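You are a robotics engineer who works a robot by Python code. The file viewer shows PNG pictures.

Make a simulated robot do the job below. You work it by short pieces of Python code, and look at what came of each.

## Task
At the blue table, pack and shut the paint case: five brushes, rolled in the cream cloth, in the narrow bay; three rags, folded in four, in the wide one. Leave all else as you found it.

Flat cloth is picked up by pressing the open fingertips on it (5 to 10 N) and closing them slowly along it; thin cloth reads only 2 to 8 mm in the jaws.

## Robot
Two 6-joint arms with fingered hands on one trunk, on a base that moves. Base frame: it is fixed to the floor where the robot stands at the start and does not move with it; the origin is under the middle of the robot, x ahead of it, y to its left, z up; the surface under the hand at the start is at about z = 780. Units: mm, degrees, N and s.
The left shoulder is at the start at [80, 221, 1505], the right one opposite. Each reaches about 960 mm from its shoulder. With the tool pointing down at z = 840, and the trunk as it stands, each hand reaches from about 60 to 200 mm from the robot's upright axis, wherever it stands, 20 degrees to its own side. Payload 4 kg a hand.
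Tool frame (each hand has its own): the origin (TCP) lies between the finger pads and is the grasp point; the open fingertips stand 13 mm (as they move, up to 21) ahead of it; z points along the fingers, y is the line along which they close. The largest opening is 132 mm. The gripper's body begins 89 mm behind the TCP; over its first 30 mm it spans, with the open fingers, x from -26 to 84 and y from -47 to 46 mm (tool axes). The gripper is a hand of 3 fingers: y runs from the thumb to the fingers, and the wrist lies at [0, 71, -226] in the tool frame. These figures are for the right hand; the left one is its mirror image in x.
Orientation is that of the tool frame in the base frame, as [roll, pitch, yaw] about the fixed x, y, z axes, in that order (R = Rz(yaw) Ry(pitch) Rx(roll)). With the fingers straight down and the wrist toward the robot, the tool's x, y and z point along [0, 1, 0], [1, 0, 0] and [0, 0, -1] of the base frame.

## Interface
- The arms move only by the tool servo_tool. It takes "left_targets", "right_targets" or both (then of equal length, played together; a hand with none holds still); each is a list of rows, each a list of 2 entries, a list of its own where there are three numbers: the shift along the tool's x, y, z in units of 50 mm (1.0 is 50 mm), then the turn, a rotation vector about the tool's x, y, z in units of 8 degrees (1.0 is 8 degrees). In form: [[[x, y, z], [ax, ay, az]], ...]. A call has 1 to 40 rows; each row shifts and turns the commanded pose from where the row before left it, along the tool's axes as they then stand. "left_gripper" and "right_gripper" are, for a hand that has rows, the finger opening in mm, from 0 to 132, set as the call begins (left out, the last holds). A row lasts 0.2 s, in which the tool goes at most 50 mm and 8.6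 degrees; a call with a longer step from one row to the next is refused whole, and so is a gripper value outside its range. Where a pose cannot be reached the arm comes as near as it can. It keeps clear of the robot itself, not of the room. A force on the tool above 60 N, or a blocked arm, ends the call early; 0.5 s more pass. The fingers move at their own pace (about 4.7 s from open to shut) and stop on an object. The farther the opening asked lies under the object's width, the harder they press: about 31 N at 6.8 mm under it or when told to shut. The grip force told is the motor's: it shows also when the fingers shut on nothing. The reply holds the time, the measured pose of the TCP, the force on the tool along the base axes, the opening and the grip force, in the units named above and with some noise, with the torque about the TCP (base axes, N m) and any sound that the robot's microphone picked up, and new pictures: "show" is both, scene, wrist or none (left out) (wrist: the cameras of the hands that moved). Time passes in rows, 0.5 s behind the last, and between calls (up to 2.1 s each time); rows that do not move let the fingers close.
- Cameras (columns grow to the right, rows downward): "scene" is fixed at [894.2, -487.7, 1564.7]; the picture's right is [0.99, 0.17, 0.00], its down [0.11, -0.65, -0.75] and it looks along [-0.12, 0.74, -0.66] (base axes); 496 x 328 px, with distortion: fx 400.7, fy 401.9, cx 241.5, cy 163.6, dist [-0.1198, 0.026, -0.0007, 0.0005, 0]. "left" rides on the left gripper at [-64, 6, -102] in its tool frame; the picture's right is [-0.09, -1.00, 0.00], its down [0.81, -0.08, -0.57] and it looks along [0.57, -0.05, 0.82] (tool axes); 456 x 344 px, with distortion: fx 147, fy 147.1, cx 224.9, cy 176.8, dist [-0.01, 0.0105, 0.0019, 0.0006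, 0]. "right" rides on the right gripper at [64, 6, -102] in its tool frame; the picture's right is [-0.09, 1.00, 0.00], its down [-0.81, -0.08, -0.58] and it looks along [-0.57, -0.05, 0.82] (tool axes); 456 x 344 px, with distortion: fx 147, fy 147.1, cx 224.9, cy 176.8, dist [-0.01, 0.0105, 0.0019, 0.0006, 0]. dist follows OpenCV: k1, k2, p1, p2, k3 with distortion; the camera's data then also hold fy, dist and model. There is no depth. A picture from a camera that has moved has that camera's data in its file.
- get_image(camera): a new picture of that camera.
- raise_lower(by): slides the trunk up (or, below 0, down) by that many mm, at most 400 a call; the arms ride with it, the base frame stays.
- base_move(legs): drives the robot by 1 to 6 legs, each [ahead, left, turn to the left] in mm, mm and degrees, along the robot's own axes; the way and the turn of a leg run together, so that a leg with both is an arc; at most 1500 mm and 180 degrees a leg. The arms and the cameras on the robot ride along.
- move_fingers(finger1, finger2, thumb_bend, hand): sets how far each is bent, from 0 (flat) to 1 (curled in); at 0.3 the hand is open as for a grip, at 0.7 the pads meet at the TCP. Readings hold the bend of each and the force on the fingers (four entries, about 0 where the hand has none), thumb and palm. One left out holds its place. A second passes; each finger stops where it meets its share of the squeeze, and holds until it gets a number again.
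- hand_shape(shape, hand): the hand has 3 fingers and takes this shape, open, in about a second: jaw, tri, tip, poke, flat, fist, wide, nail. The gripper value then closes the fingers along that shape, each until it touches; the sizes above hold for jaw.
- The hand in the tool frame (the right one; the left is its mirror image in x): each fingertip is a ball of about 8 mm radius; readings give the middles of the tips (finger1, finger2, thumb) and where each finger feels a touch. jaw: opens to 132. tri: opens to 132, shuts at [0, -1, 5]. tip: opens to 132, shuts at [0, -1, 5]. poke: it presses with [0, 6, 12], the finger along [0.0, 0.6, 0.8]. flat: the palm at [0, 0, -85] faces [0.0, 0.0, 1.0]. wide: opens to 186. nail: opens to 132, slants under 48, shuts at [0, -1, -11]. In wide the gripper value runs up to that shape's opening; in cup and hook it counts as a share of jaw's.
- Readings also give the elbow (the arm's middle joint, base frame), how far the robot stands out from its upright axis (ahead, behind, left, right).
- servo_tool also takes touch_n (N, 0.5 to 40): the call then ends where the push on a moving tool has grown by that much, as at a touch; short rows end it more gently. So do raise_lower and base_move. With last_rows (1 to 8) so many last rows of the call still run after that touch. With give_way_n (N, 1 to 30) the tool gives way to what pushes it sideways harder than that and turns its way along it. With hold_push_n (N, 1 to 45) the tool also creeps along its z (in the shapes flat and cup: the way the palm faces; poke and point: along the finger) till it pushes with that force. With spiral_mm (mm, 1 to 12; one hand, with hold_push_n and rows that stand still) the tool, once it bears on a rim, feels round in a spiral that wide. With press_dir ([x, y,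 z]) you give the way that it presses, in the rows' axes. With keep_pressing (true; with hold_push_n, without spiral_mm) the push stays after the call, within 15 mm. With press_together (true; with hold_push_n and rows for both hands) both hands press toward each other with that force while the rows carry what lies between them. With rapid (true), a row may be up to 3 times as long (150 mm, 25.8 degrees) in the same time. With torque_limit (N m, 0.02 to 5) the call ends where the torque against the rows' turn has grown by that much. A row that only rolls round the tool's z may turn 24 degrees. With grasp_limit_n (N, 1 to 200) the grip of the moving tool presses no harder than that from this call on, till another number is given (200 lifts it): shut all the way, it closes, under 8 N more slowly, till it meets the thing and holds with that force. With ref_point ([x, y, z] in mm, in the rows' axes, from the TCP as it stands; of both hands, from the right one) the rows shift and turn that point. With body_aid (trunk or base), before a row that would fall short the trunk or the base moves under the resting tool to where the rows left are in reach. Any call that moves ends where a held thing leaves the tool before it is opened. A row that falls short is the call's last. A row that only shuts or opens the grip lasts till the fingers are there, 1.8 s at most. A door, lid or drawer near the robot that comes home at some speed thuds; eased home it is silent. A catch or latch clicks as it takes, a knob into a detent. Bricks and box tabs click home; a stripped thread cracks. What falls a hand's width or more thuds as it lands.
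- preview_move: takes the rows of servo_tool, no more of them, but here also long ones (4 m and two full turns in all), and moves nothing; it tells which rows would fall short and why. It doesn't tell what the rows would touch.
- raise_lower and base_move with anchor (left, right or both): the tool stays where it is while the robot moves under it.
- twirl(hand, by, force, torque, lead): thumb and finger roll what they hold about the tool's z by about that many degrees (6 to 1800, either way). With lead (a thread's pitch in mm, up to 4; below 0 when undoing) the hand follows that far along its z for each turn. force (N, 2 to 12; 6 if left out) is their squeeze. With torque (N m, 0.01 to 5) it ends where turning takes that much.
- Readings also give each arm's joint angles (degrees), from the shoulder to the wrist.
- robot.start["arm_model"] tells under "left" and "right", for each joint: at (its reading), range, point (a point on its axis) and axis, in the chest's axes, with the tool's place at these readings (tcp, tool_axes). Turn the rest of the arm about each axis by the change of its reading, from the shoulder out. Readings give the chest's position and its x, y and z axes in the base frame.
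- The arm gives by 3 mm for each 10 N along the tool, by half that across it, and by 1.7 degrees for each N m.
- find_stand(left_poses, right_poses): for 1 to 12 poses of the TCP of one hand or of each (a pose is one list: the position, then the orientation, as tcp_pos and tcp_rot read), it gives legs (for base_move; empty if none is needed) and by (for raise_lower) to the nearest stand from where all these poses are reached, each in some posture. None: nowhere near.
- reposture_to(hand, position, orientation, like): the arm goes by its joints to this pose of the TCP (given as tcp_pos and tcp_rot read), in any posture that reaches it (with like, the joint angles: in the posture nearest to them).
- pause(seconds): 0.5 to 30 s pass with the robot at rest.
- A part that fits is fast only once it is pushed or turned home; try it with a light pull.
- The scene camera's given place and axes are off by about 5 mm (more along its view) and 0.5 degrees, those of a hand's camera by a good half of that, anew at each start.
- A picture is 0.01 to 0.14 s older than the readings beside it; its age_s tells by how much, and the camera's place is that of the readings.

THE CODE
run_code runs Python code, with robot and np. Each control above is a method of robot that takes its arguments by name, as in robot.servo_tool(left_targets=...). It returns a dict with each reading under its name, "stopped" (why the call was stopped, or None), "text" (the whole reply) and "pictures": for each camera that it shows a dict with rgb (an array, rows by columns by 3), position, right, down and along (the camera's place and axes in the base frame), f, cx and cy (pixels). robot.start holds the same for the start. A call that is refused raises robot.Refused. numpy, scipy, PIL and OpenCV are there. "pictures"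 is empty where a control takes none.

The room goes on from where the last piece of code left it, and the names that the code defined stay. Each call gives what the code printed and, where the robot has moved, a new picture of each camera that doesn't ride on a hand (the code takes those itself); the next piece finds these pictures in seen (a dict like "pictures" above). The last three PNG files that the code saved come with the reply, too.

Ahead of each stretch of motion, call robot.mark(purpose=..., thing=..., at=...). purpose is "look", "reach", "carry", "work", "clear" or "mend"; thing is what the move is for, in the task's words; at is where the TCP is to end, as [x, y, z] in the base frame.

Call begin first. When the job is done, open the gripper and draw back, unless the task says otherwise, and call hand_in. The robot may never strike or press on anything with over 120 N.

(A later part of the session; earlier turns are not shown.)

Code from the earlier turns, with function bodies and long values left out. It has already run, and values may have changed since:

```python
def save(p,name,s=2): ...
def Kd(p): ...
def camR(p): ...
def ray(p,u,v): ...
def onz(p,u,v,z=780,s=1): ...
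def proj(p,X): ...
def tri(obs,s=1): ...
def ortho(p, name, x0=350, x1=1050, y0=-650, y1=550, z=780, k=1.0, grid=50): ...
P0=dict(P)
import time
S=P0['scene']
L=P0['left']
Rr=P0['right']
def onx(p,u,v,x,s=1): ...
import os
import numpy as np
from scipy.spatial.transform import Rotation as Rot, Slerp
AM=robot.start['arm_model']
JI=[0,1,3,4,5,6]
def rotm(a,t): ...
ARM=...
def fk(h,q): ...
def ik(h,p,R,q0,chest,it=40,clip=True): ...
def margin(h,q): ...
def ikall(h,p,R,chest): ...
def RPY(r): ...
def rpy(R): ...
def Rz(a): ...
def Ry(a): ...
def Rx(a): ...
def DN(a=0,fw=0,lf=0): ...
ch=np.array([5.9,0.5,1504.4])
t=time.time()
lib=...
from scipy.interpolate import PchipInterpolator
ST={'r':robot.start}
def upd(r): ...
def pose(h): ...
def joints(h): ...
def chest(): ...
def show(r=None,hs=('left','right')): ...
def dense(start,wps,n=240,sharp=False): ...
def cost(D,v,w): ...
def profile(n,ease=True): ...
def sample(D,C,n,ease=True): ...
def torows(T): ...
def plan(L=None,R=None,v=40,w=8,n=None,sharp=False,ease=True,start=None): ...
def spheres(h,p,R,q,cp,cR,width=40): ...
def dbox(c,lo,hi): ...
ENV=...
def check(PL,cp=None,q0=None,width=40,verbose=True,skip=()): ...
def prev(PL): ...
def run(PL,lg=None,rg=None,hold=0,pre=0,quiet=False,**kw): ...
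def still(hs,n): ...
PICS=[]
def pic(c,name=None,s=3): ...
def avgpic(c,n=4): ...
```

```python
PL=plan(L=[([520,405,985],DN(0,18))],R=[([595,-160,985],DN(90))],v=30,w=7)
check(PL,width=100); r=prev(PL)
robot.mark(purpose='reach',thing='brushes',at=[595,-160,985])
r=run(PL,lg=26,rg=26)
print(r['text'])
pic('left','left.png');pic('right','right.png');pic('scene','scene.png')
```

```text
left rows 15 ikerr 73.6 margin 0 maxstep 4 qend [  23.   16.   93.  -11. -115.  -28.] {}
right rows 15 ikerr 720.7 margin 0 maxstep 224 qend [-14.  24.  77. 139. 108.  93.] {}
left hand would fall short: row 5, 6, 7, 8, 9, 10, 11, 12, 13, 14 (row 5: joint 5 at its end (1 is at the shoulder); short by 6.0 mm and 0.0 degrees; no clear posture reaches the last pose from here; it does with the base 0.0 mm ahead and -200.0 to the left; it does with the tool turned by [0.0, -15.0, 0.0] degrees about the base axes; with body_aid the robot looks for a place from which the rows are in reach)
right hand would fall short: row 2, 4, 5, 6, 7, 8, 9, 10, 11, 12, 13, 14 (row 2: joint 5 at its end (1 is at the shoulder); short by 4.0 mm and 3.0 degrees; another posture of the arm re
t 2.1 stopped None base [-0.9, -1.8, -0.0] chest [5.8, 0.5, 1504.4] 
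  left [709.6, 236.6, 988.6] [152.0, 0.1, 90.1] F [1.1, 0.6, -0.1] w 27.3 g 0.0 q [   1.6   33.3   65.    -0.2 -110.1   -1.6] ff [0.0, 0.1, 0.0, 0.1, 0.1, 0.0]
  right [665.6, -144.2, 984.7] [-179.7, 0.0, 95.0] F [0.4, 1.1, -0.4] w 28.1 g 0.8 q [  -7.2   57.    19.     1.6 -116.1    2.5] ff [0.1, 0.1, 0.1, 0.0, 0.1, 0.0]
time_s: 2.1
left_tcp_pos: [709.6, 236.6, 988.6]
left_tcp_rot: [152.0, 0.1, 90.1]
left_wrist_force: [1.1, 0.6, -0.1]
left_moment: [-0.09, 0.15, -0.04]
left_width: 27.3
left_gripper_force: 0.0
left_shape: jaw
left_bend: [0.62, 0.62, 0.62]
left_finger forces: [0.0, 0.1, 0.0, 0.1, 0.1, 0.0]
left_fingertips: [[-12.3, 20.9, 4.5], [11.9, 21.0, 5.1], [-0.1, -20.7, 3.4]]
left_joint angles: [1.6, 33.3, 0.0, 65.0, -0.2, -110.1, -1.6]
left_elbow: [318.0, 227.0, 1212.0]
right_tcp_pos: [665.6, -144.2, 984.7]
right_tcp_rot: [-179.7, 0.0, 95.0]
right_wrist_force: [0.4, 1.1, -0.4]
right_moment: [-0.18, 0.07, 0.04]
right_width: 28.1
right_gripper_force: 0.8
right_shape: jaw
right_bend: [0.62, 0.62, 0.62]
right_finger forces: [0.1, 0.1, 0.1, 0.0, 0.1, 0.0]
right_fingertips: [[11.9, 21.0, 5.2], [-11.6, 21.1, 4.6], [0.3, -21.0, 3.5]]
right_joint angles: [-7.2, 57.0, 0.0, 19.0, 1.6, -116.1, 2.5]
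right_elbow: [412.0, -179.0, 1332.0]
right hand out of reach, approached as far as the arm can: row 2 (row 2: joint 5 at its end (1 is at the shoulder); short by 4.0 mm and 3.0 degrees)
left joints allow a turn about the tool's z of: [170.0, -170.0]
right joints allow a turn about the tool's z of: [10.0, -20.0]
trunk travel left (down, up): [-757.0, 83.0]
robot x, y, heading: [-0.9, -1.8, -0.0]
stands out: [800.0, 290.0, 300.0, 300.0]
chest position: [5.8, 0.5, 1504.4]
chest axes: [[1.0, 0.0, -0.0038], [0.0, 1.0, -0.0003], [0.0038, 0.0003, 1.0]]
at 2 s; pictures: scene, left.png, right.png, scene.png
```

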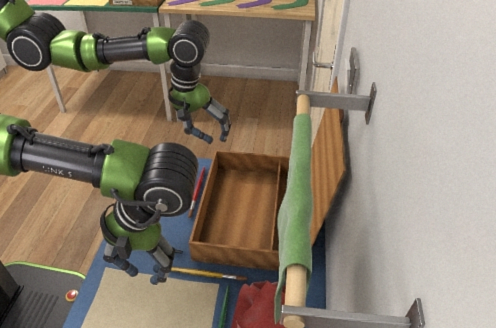

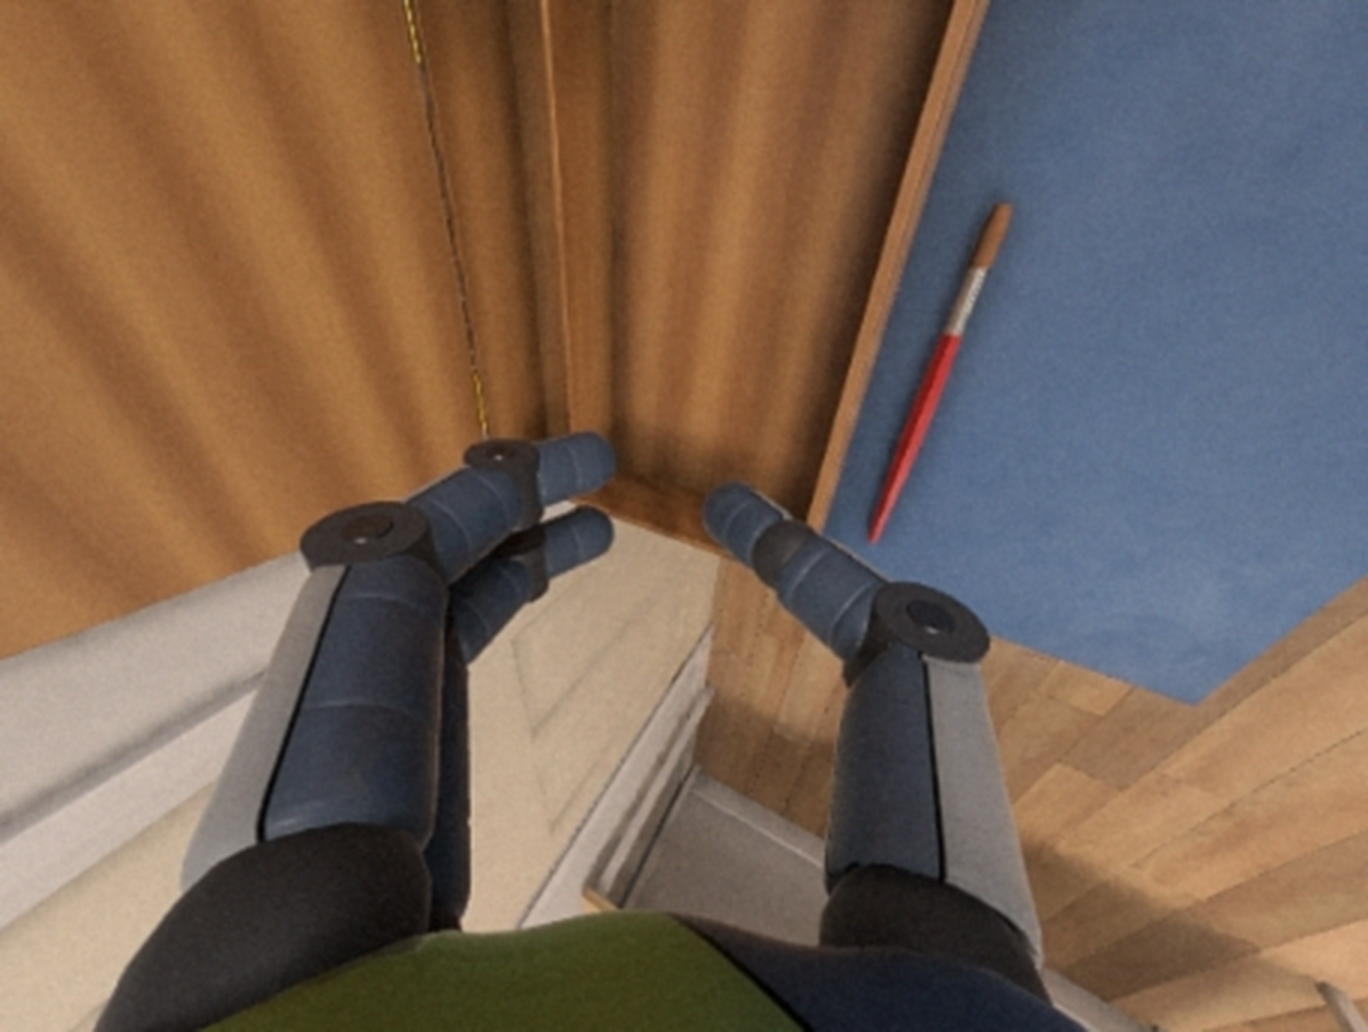

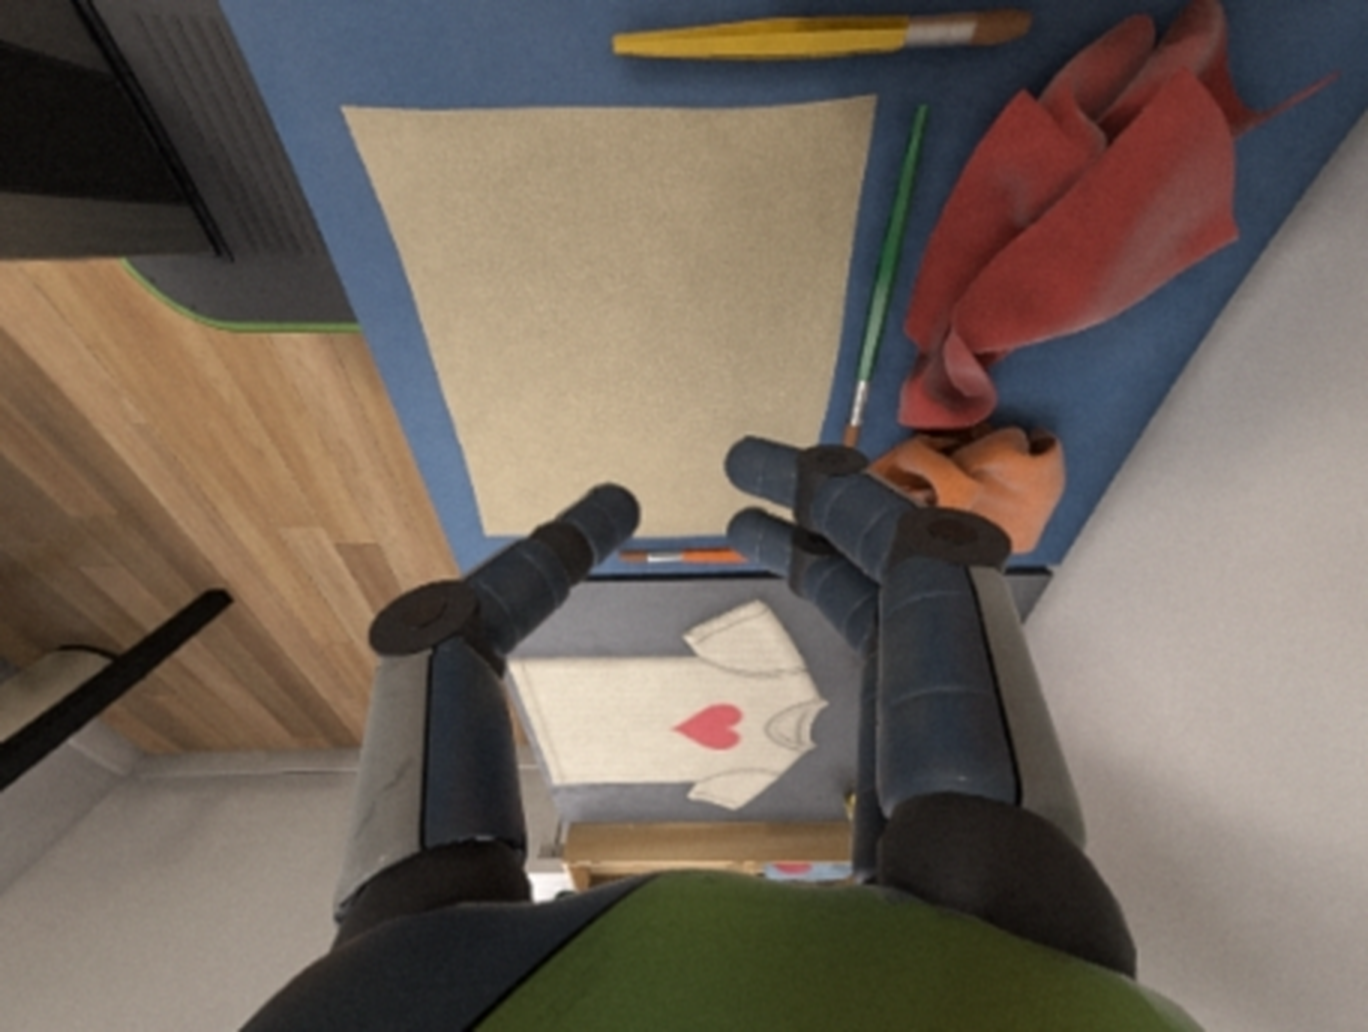

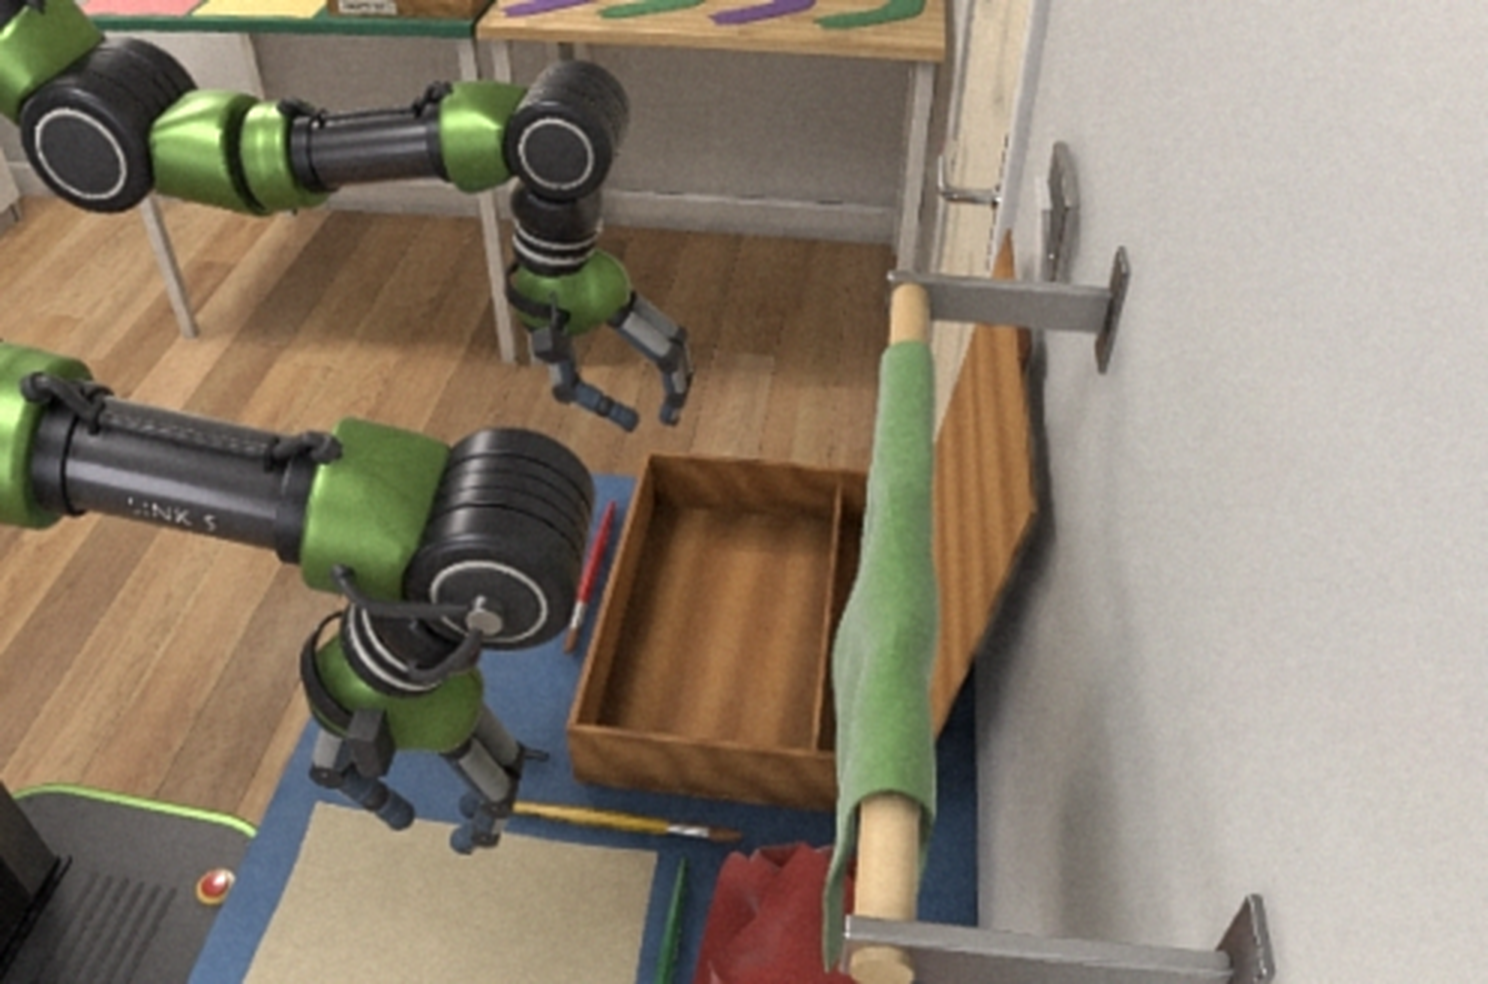

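```python
pl,pr,ps=PICS[-3:]
p,R=pose('right')
def ontool(pc,h,u,v,x,s=3):
    p,R=pose(h); u=(u+.5)/s-.5; v=(v+.5)/s-.5
    r=R.T@ray(pc,u,v); o=R.T@(np.array(pc['position'])-p); return o+r*(x-o[0])/r[0]
print('finger knuckle',ontool(pr,'right',955,535,23),'2nd',ontool(pr,'right',832,460,21),'tip',ontool(pr,'right',755,465,12),'base',ontool(pr,'right',960,830,22))
print('thumb knuckle',ontool(pr,'right',422,618,11),'tip',ontool(pr,'right',610,513,0),'base',ontool(pr,'right',430,860,10))
print('disc edge',ontool(pr,'right',1010,545,23),ontool(pr,'right',370,635,11))
print('black tip',onz(ps,548,756,786,3))
print('red',onz(pl,1003,203,786,3),onz(pl,873,540,786,3),onz(pl,950,338,787,3))
print('yellow',onz(pr,615,45,786,3),onz(pr,1030,22,786,3),'green',onz(pr,923,104,785,3),onz(pr,861,385,785,3))
for bx,cz in ((0,1504),):
  for nm,wp in (('a',[([660,-150,940],DN(0,8)),([640,-170,905],DN(90))]),('b',[([660,-150,950],DN(20,8)),([595,-160,890],DN(90))])):
    check(plan(R=wp),width=26)
```

```text
finger knuckle [ 23.   44.  -47.7] 2nd [ 21.   34.9 -16.3] tip [12.  21.2  1.8] base [ 22.   25.3 -86. ]
thumb knuckle [ 11.  -46.3 -45.2] tip [  0.  -19.4   3.3] base [ 10.  -27.3 -82.6]
disc edge [ 23.   50.1 -50.9] [ 11.  -54.2 -48.5]
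black tip [662.2  45.9 786. ]
red [655.8 150.9 786. ] [649.3 342.4 786. ] [654.  208.9 787. ]
yellow [636.2 -10.3 786. ] [825.4  -7.3 786. ] green [787.  -31.9 785. ] [ 789.1 -169.8  785. ]
right rows 15 ikerr 3.8 margin 2 maxstep 15 qend [-12.  34.  49. -39. -92. -76.] {}
right rows 13 ikerr 3.8 margin 0 maxstep 16 qend [-14.  25.  60. -39. -96. -76.] {}
at 2 s; pictures: none, as the robot has not moved
```

```python
lib=r'''
def spheres(h,p,R,q,cp,cR,width=40):
    sx=1 if h=='right' else -1; ty=width/2+8; ky=42+width*0.15; tz=5+8*np.sin(np.pi*np.clip((width-20)/112,0,1))
    S_=[]
    for x,sg in ((12,1),(-12,1),(0,-1)):
        for y,z,rr in ((ty,tz,8),((ty+ky)/2+2,-18,9),(ky,-46,10),((ky+28)/2,-66,11),(28,-86,12)):
            S_.append((np.array([x,sg*y,z]),rr,'finger'))
    S_+=[(np.array([0,0,-125.]),46,'palm'),(np.array([66.*sx,6,-108]),22,'cam'),(np.array([0,30,-178.]),44,'barrel')]
    out=[(p+R@c,r_,nm) for c,r_,nm in S_]
    t,Rm,pts,axs=fk(h,q); W=lambda a:cp+cR@a
    for k in (-1,1): out.append((W(pts[4]+axs[4]*25*k),58,'wrist'))
    for t in np.linspace(0.15,0.85,6): out.append((W(pts[2]+(pts[4]-pts[2])*t),50,'forearm'))
    out.append((W(pts[2]),75,'elbow'))
    return out
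TIPS=[]
def upd(r):
    if 'left_tcp_pos' in r:
        ST['r']=r
        for h in ('left','right'): TIPS.append((r[h+'_shape'],r[h+'_width'],r[h+'_fingertips']))
    return r
def ok(PL):
    r=robot.preview_move(**{h+'_targets':torows(T[::int(np.ceil((len(T)-1)/39))]+[T[-1]]) if len(T)>41 else torows(T) for h,T in PL.items()})
    bad='short' in r['text'] and 'would fall short' in r['text']
    if bad: print('PREVIEW:',r['text'][:900])
    return not bad
def go(PL,width=40,skip=(),**kw):
    check(PL,width=width,skip=skip)
    if not ok(PL): raise SystemExit('not run')
    return run(PL,**kw)
'''
open('lib3.py','w').write(lib); exec(lib)
PL=plan(L=[([600,320,945],DN(0,27)),([490,405,885],DN(0,22))],R=[([662,-148,945],DN(3,8)),([630,-155,905],DN(45,4)),([585,-160,885],DN(90))],v=30,w=7.5)
q=check(PL,width=90); print(prev(PL).keys())
cp=[136,-160,1445]
for nm,h,p,R in (('red','left',[617,245,797],DN(0,0)),('redput','left',[590,-162,797],DN(0,10)),('yel','left',[660,-8,792],DN(-90)),('blk','left',[570,46,792],DN(-90)),('green','right',[790,-140,792],DN(180)),('or','right',[712,-320,792],DN(90))):
    print('  ',nm,[(q.round().astype(int).tolist()) for q in ikall(h,p,R,cp)])
```

```text
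left rows 15 ikerr 0.1 margin 2 maxstep 4 qend [  25.    8.   86.   -8. -110.  -27.] {}
right rows 15 ikerr 3.8 margin 2 maxstep 15 qend [-15.  23.  62. -39. -96. -76.] {}
every row is in reach
left fingertips at the last pose, as now bent (base frame): [[511.0, 393.0, 889.0], [511.0, 417.0, 889.0], [472.0, 405.0, 876.0]]
right fingertips at the last pose, as now bent (base frame): [[569.0, -139.0, 882.0], [593.0, -139.0, 882.0], [581.0, -181.0, 884.0]]
dict_keys(['stopped', 'text', 'every row is in reach', 'left fingertips at the last pose, as now bent (base frame)', 'right fingertips at the last pose, as now bent (base frame)', 'pictures'])
   red []
   redput [[-29, 14, 72, 15, -113, 31]]
   yel [[-17, 15, 68, -38, -96, -73], [-17, 15, 68, 142, 96, 107]]
   blk [[-13, -1, 89, -39, -97, -78], [-13, -1, 89, 141, 97, 102]]
   green [[-25, 36, 34, -27, -37, -138], [-25, 36, 34, 153, 37, 42]]
   or [[-15, 24, 54, -38, -91, -72], [-15, 24, 54, 142, 91, 108]]
at 2 s; pictures: scene
```

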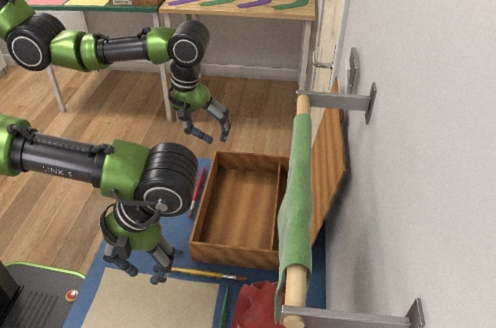

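```python
for cz in (1460,1470,1485,1500):
  cp=[136,-160,cz]
  print(cz,[(nm,[(q.round().astype(int).tolist()) for q in ikall(h,p,R,cp)][:1]) for nm,h,p,R in (('red','left',[617,245,799],DN(0,0)),('red2','left',[617,245,850],DN(0,8)),('or','right',[705,-320,792],DN(90)))])
robot.mark(purpose='reach',thing='brushes',at=[585,-160,885])
r=go(PL,width=90,lg=90,rg=24)
pl1=pic('left','left.png');pr1=pic('right','right.png');ps1=pic('scene','scene.png')
print(TIPS[-2:])
```

```text
1460 [('red', []), ('red2', []), ('or', [[-15, 24, 52, -38, -89, -70]])]
1470 [('red', [[21, 24, 51, -15, -113, -22]]), ('red2', []), ('or', [[-15, 25, 49, -38, -87, -69]])]
1485 [('red', [[21, 26, 46, -14, -110, -21]]), ('red2', []), ('or', [[-15, 26, 44, -39, -84, -66]])]
1500 [('red', [[21, 28, 41, -14, -106, -20]]), ('red2', [[23, 17, 68, -13, -114, -25]]), ('or', [[-15, 29, 37, -39, -81, -64]])]
left rows 15 ikerr 0.1 margin 2 maxstep 4 qend [  25.    8.   86.   -8. -110.  -27.] {}
right rows 15 ikerr 3.8 margin 2 maxstep 15 qend [-15.  23.  62. -39. -96. -76.] {}
t 6.1 stopped None base [-0.9, -1.8, -0.0] chest [3.7, 1.1, 1504.4] 
  left [489.1, 405.5, 886.6] [158.2, -0.1, 89.9] F [0.8, 0.7, 0.0] w 90.2 g 0.1 q [  25.3    7.4   86.7   -8.3 -110.3  -27.1] ff [0.0, 0.1, 0.1, 0.1, 0.1, 0.0]
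  right [581.4, -159.8, 886.3] [-180.0, 0.0, -179.9] F [0.0, -0.1, -0.9] w 24.1 g 0.0 q [-14.7  22.1  64.5 -38.8 -96.6 -76.5] ff [0.0, 0.0, 0.0, 0.1, 0.0, 0.1]
[('jaw', 90.2, [[-11.4, 52.8, 5.6], [12.1, 53.0, 4.8], [0.3, -54.0, 3.9]]), ('jaw', 24.1, [[12.1, 20.0, 5.1], [-11.2, 19.7, 5.1], [-0.6, -21.1, 4.4]])]
at 6 s; pictures: scene, left.png, right.png, scene.png
```

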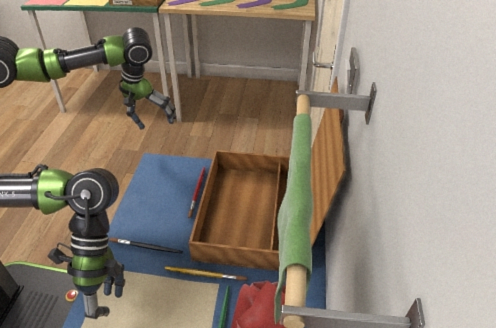

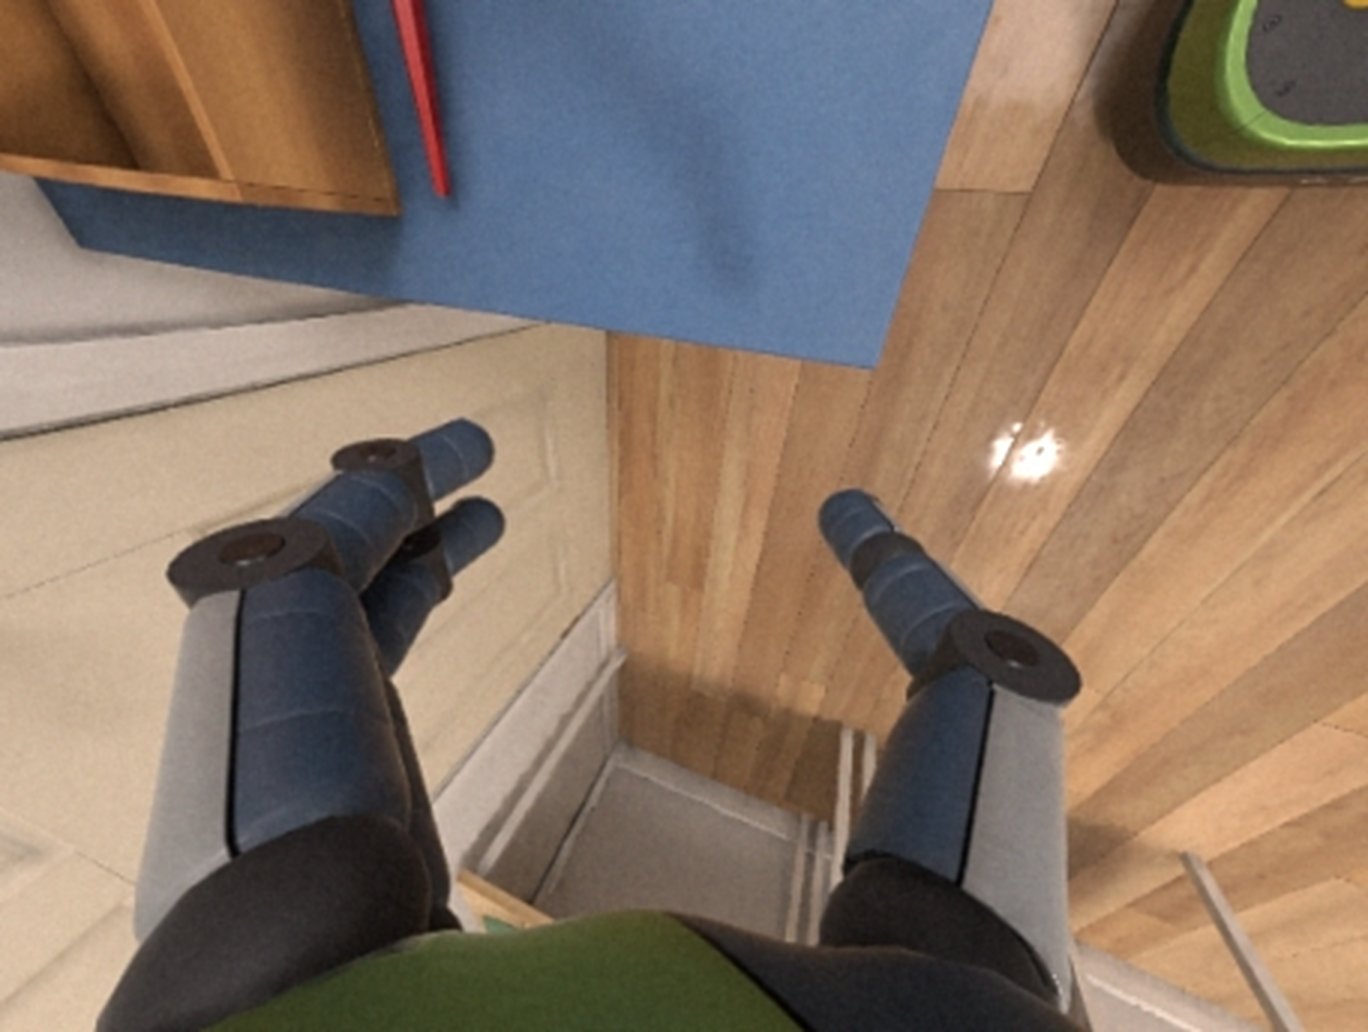

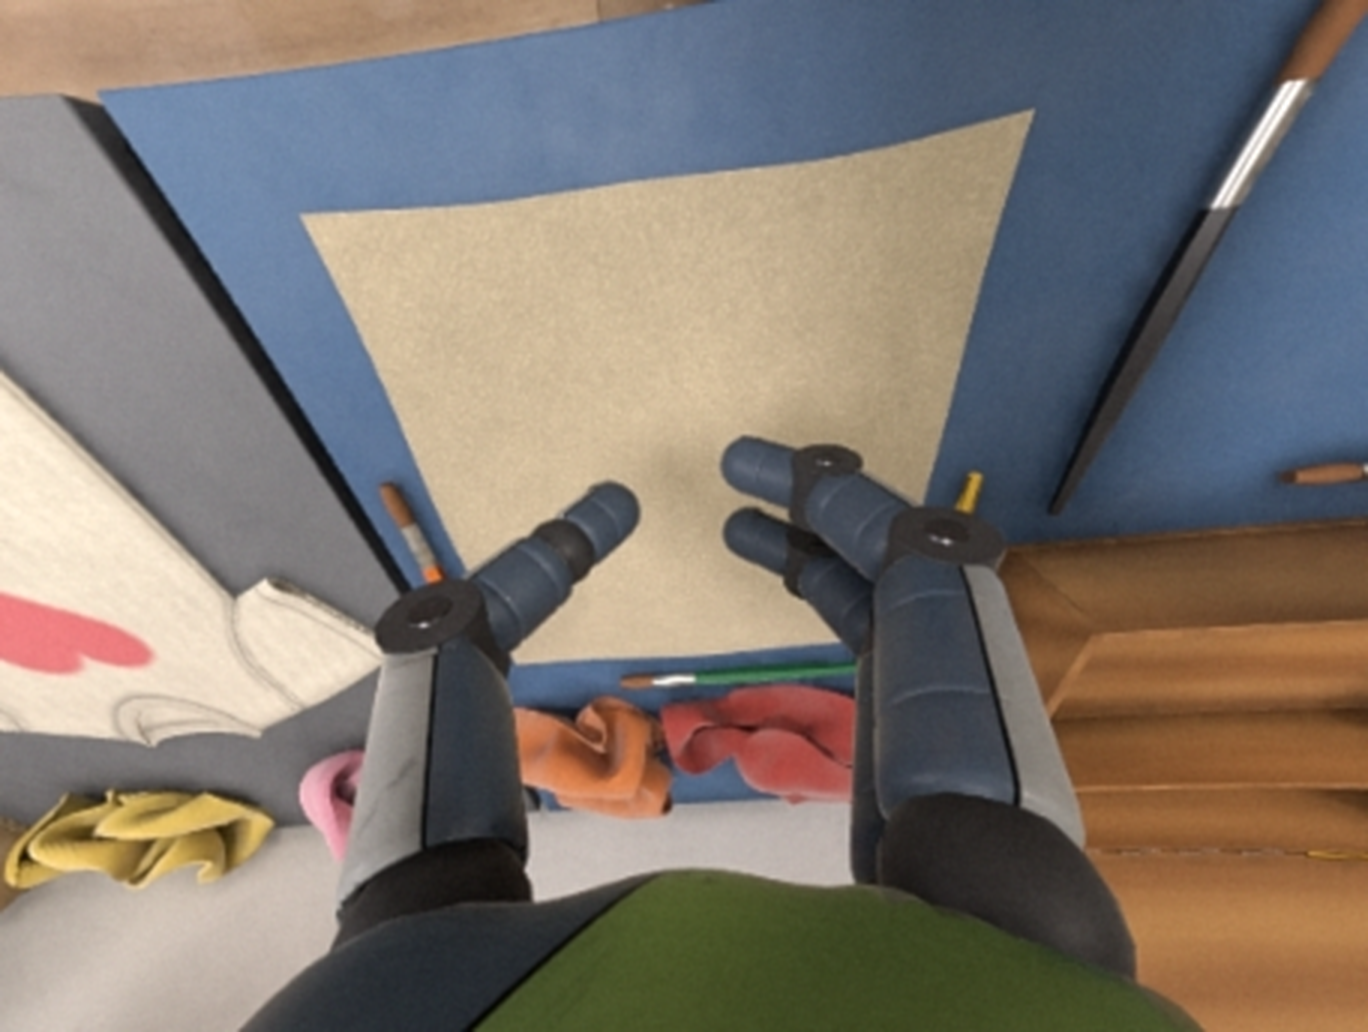

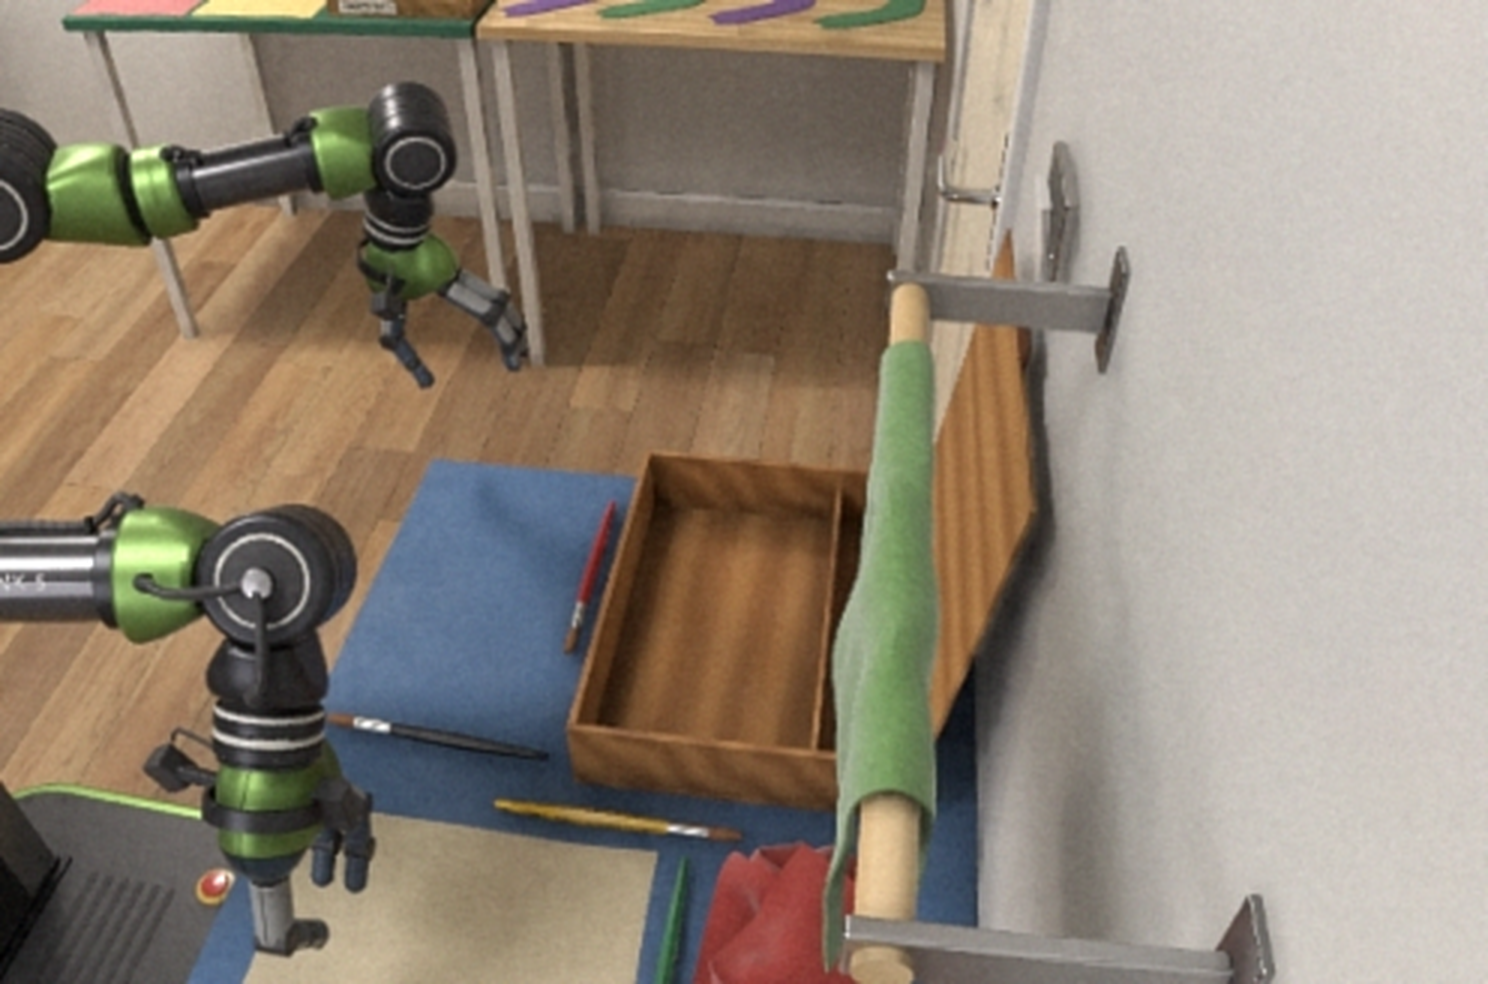

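```python
print('knuckle90',ontool(pl1,'left',252,548,-23),'knuckle132')
print('black',onz(pr1,1056,512,785,3),onz(pr1,1222,208,786,3),onz(pr1,1298,79,786,3),onz(ps1,332,717,786,3))
print('cloth',onz(pr1,301,214,782,3),onz(pr1,1034,110,782,3))
print('case corner',onz(pl1,400,213,780,3),'red end',onz(pl1,443,194,785,3),'table',onz(pl1,878,367,780,3),onz(pl1,82,246,780,3),onz(pr1,101,92,780,3))
print(tri([(pl1,400,213),(ps1,650,500)],3), tri([(pl1,240,192),(ps1,650,454),(L,821,606)],3), tri([(pl1,878,367),(ps1,432,461)],3),tri([(pr1,1034,110),(pr,343,106),(ps,316,802)],3))
robot.mark(purpose='reach',thing='brushes',at=[712,-320,886])
r=upd(robot.base_move(legs=[[128,-160,0]])); show(r)
pl2=pic('left','left.png');pr2=pic('right','right.png');ps2=pic('scene','scene.png')
```

```text
knuckle90 [-23.   61.  -53.6] knuckle132
black [665.   42.2 785. ] [532.7  45.7 786. ] [501.8  46.  786. ] [476.6  51.1 786. ]
cloth [ 501.2 -294.2  782. ] [497.6 -28.5 782. ]
case corner [689.1 349.8 780. ] red end [654.1 340.1 785. ] table [446.7 381.9 780. ] [1003.9  398.3  780. ] [ 466.7 -340.   780. ]
(array([678.8, 349.7, 789.5]), [0.4, 0.4]) (array([684.5, 346.6, 850.9]), [0.7, 2.2, 2.1]) (array([445.5, 381. , 780.9]), [1.5, 1.5]) (array([498.1, -30.2, 786.1]), [0.7, 1.2, 1.5])
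t 8.3 stopped None base [129.0, -160.7, -0.5] chest [134.1, -158.4, 1504.4] 
  left [619.9, 245.6, 886.6] [158.3, -0.2, 89.8] F [0.4, 0.6, -0.4] w 90.2 g 0.0 q [  25.3    7.4   86.7   -8.3 -110.3  -27.1] ff [0.1, 0.0, 0.0, 0.0, 0.0, 0.1]
  right [710.2, -319.7, 886.1] [-180.0, -0.1, 180.0] F [0.1, 0.6, -0.9] w 24.1 g 0.0 q [-14.7  22.   64.7 -38.8 -96.8 -76.6] ff [0.1, 0.0, 0.0, 0.1, 0.1, 0.1]
at 8 s; pictures: scene, left.png, right.png, scene.png
```

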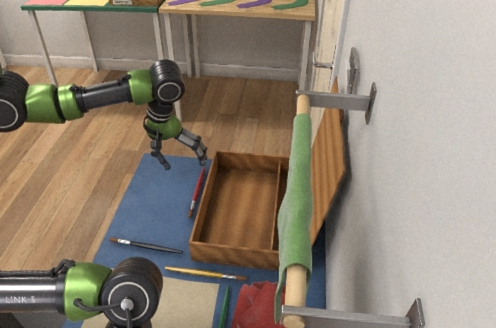

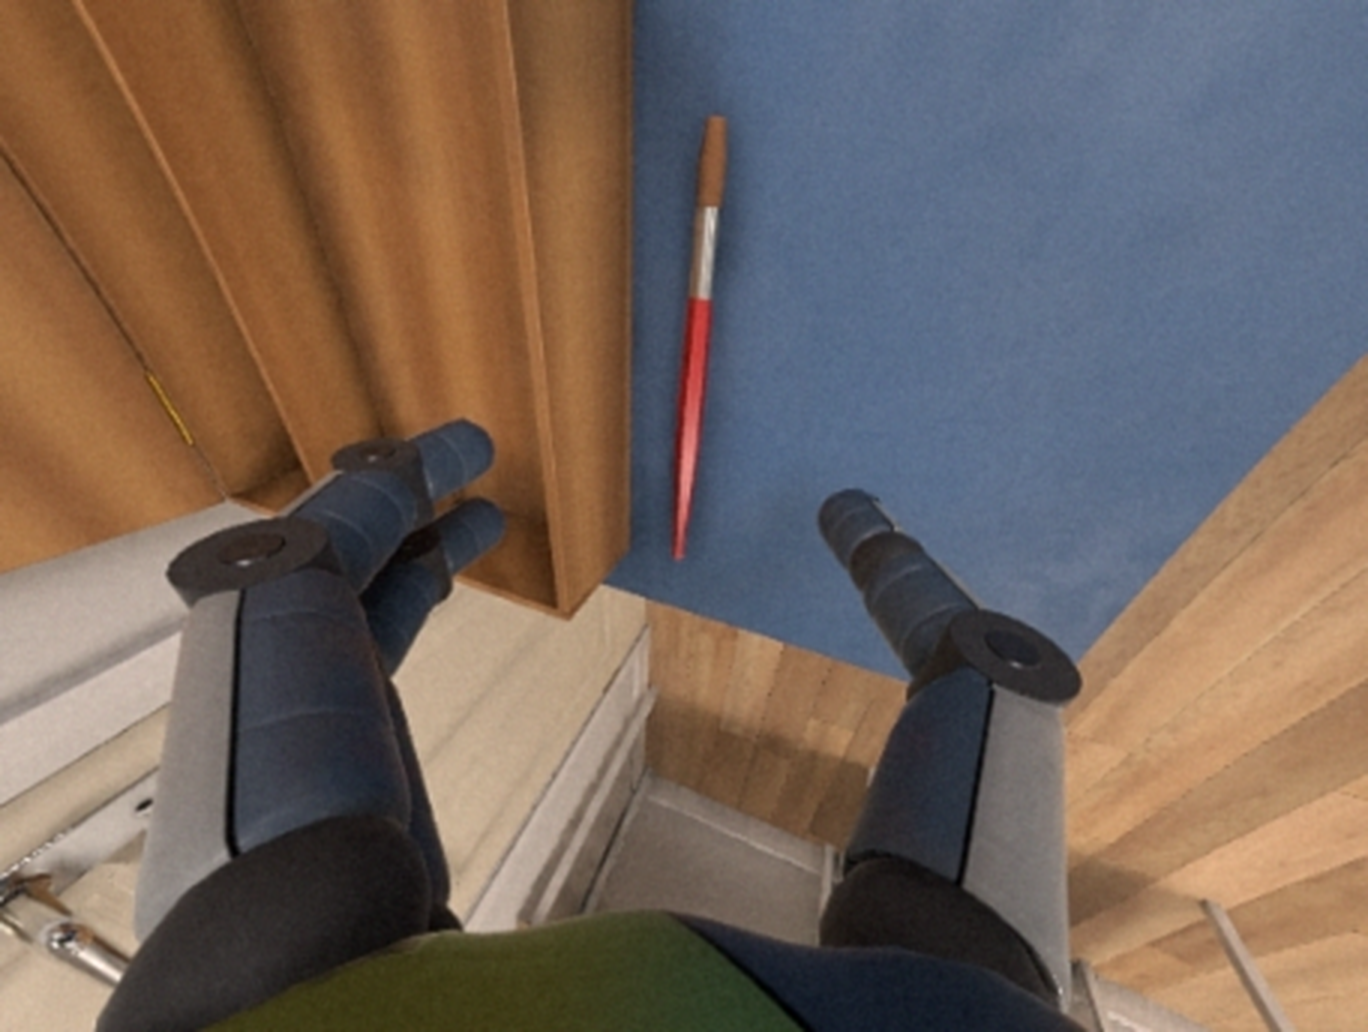

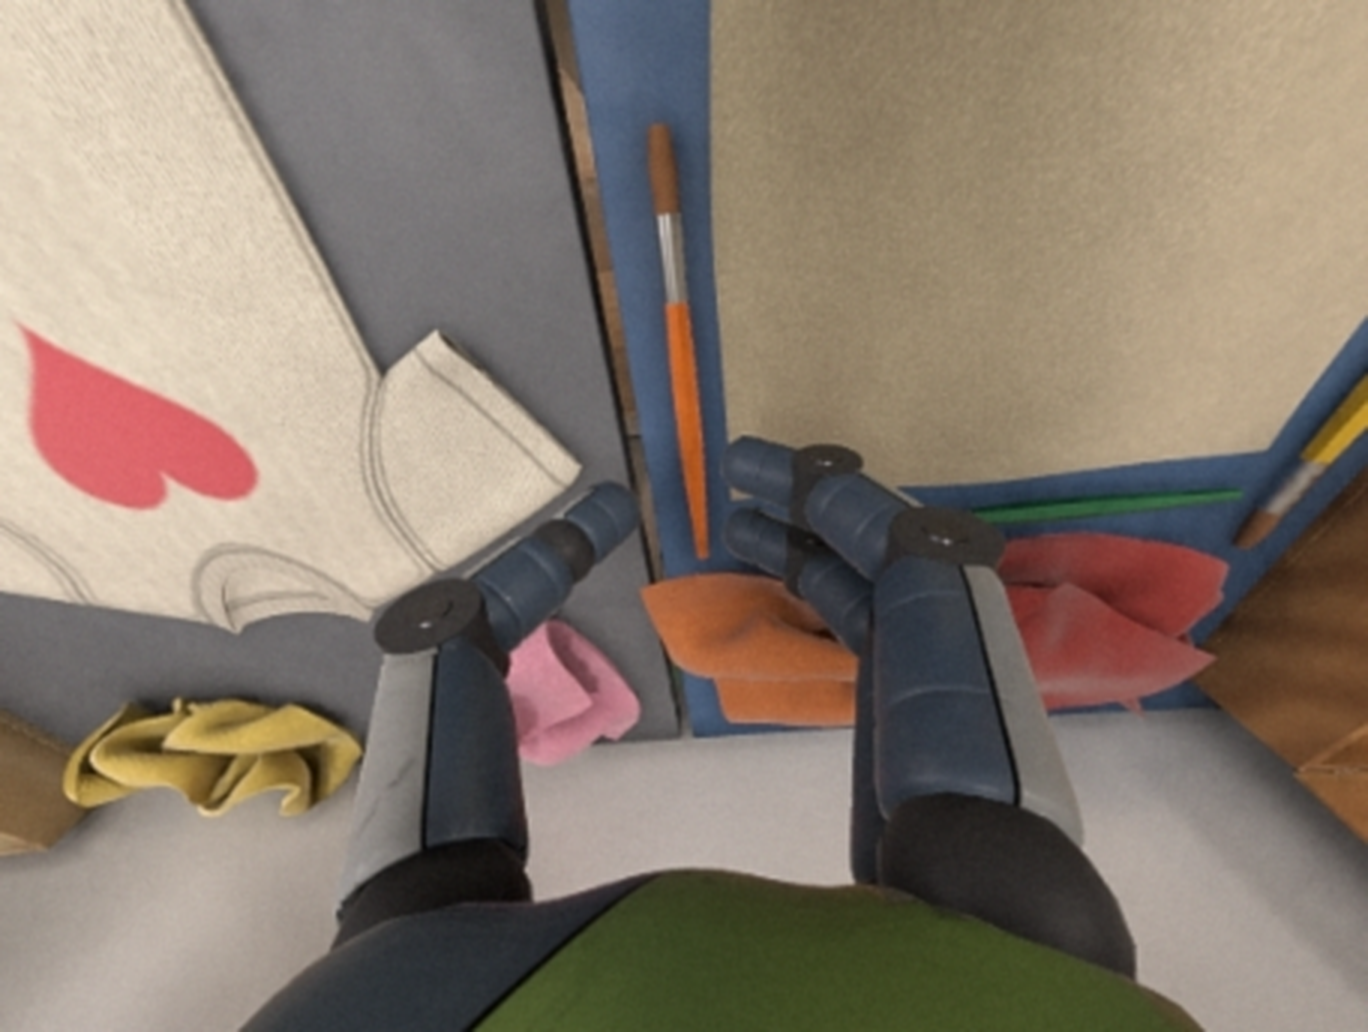

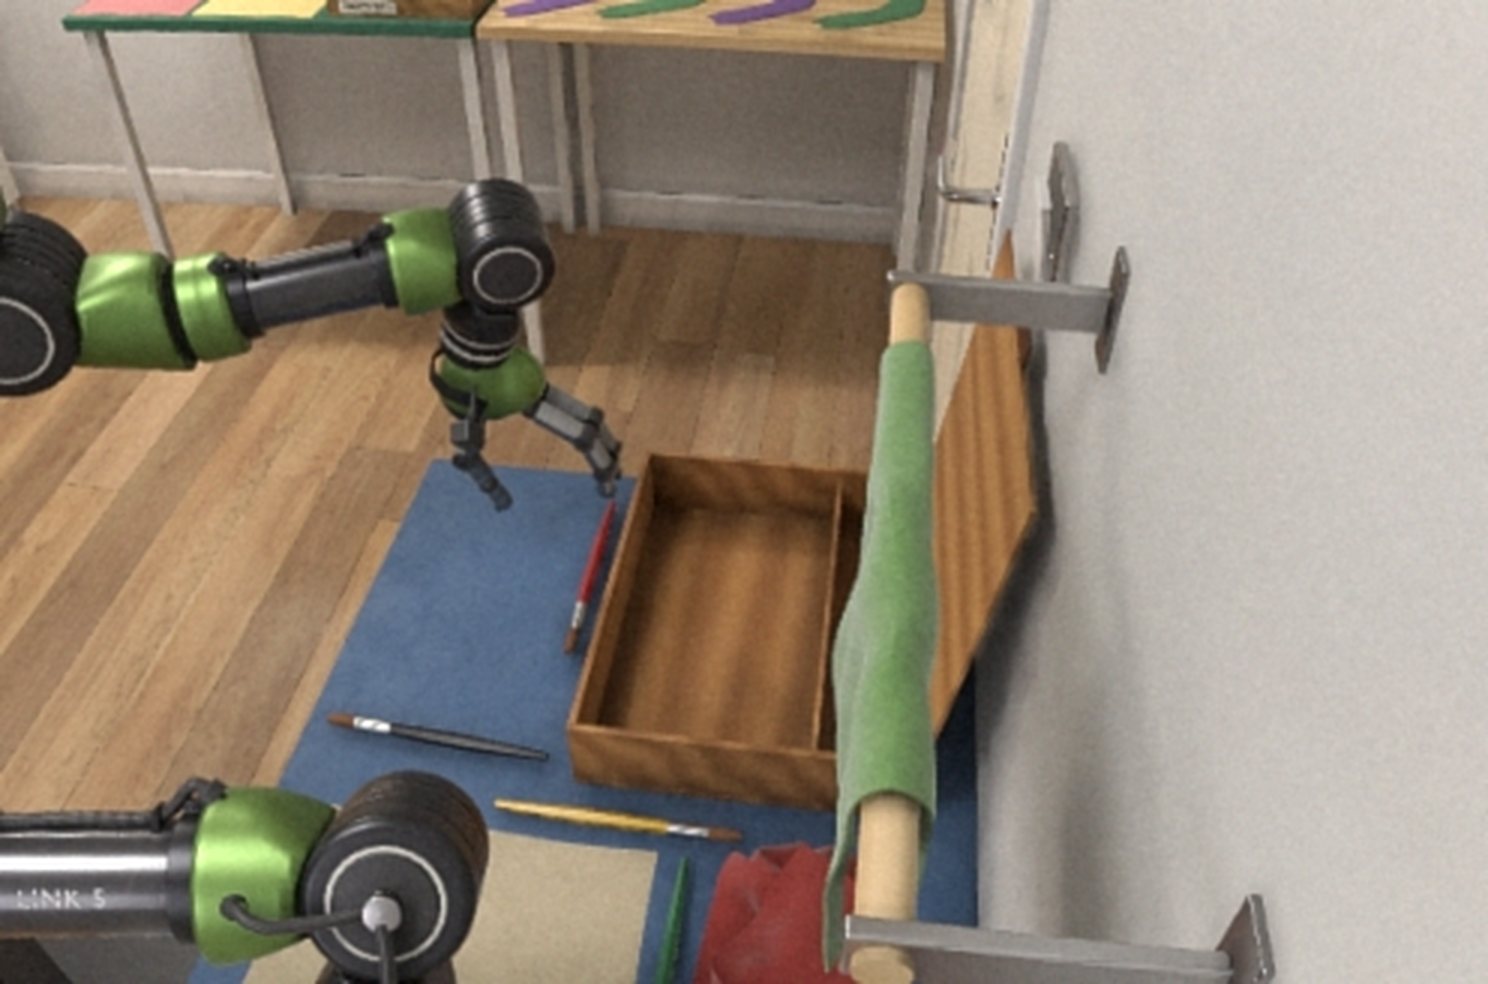

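```python
print('red',onz(pl2,717,117,786,3),onz(pl2,701,298,786,3),onz(pl2,679,558,786,3))
print('wall foot',onz(pl2,633,100,780,3),onz(pl2,629,550,780,3),'rim',onz(pl2,570,617,856,3),onz(pl2,505,0,856,3))
print('orange',onz(pr2,658,125,786,3),onz(pr2,678,303,786,3),onz(pr2,703,557,786,3),'cloth edge',onz(pr2,720,350,782,3),'table edge',onz(pr2,628,350,780,3))
print('w',onz(pr2,670,370,786,3),onz(pr2,697,370,786,3))
print(tri([(pl2,717,117),(pl,1003,203),(L,1040,248)],3),tri([(pl2,679,558),(pl,873,540),(pl1,443,194)],3))
print(tri([(pr2,658,125),(pr1,388,484),(Rr,636,560)],3),tri([(pr2,703,557),(Rr,853,544)],3))
print('rim corner',tri([(pl2,570,617),(L,821,606),(pl1,240,200)],3),'hinge corner',tri([(pl2,227,497),(L,517,497)],3))
print('green',tri([(pr2,1242,494),(Rr,900,82),(pr,923,104)],3),tri([(pr1,622,683),(Rr,855,442)],3))
print('yellow',tri([(pr2,1240,543),(pr,1030,22)],3),tri([(pr1,976,473),(pr,615,45)],3))
```

```text
red [654.9 150.5 786. ] [653.6 206.5 786. ] [650.  344.8 786. ]
wall foot [690.4 145.8 780. ] [685.8 356.  780. ] rim [680. 343. 856.] [685.5 143.8 856. ]
orange [ 617.6 -315.6  786. ] [ 672.5 -313.8  786. ] [ 806.5 -311.5  786. ] cloth edge [ 693.5 -296.9  782. ] table edge [ 690.1 -337.9  780. ]
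w [ 699.  -319.8  786. ] [ 700.2 -307.8  786. ]
(array([655.2, 150.9, 786. ]), [0.5, 0.6, 0.6]) (array([649. , 340.4, 790.3]), [0.8, 0.7, 0.2])
(array([ 616. , -315.8,  783.8]), [1.3, 1.0, 1.6]) (array([ 800.1, -311.2,  792.5]), [1.0, 1.0])
rim corner (array([685.7, 349.3, 850.2]), [1.8, 2.0, 1.2]) hinge corner (array([938. , 353.6, 856.7]), [1.6, 1.6])
green (array([786.6, -32.9, 788.3]), [2.0, 1.1, 1.0]) (array([ 789.8, -218.8,  787.6]), [1.3, 1.3])
yellow (array([826.5,  -6.7, 783.6]), [0.2, 0.2]) (array([635.9,  -9.9, 786.6]), [0.7, 0.7])
at 8 s; pictures: none, as the robot has not moved
```

```python
robot.mark(purpose='reach',thing='red and orange brushes',at=[603,246,793])
PL=plan(L=[([600,246,845],DN(1.5,9)),([603,246,815],DN(1.5,2)),([603,246,800],DN(1.5,0))],R=[([711,-316,800],DN(91))],v=18,w=4)
r=go(PL,width=120,lg=120,rg=20)
pl3=pic('left','left.png');pr3=pic('right','right.png')
```

```text
left rows 7 ikerr 0.2 margin 2 maxstep 10 qend [  22.   25.   44.  -13. -107.  -20.] {('finger', 'cfront'): (6, 7)}
right rows 7 ikerr 0.1 margin 20 maxstep 6 qend [-15.  31.  35. -39. -80. -64.] {}
t 11.2 stopped None base [128.9, -160.7, -0.5] chest [132.9, -156.4, 1504.4] 
  left [602.8, 246.8, 799.4] [180.0, -0.1, 91.6] F [0.1, -0.3, -1.1] w 120.1 g 0.1 q [  21.9   24.1   46.3  -13.5 -107.9  -19.9] ff [0.1, 0.2, 0.1, 0.0, 0.0, 0.0]
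  right [710.5, -314.4, 800.9] [-179.9, 0.2, -179.0] F [0.6, 0.1, -0.7] w 19.7 g 0.0 q [-15.2  28.8  38.7 -39.2 -81.2 -64.7] ff [0.1, 0.0, 0.0, 0.1, 0.0, 0.1]
at 11 s; pictures: scene, left.png, right.png
```

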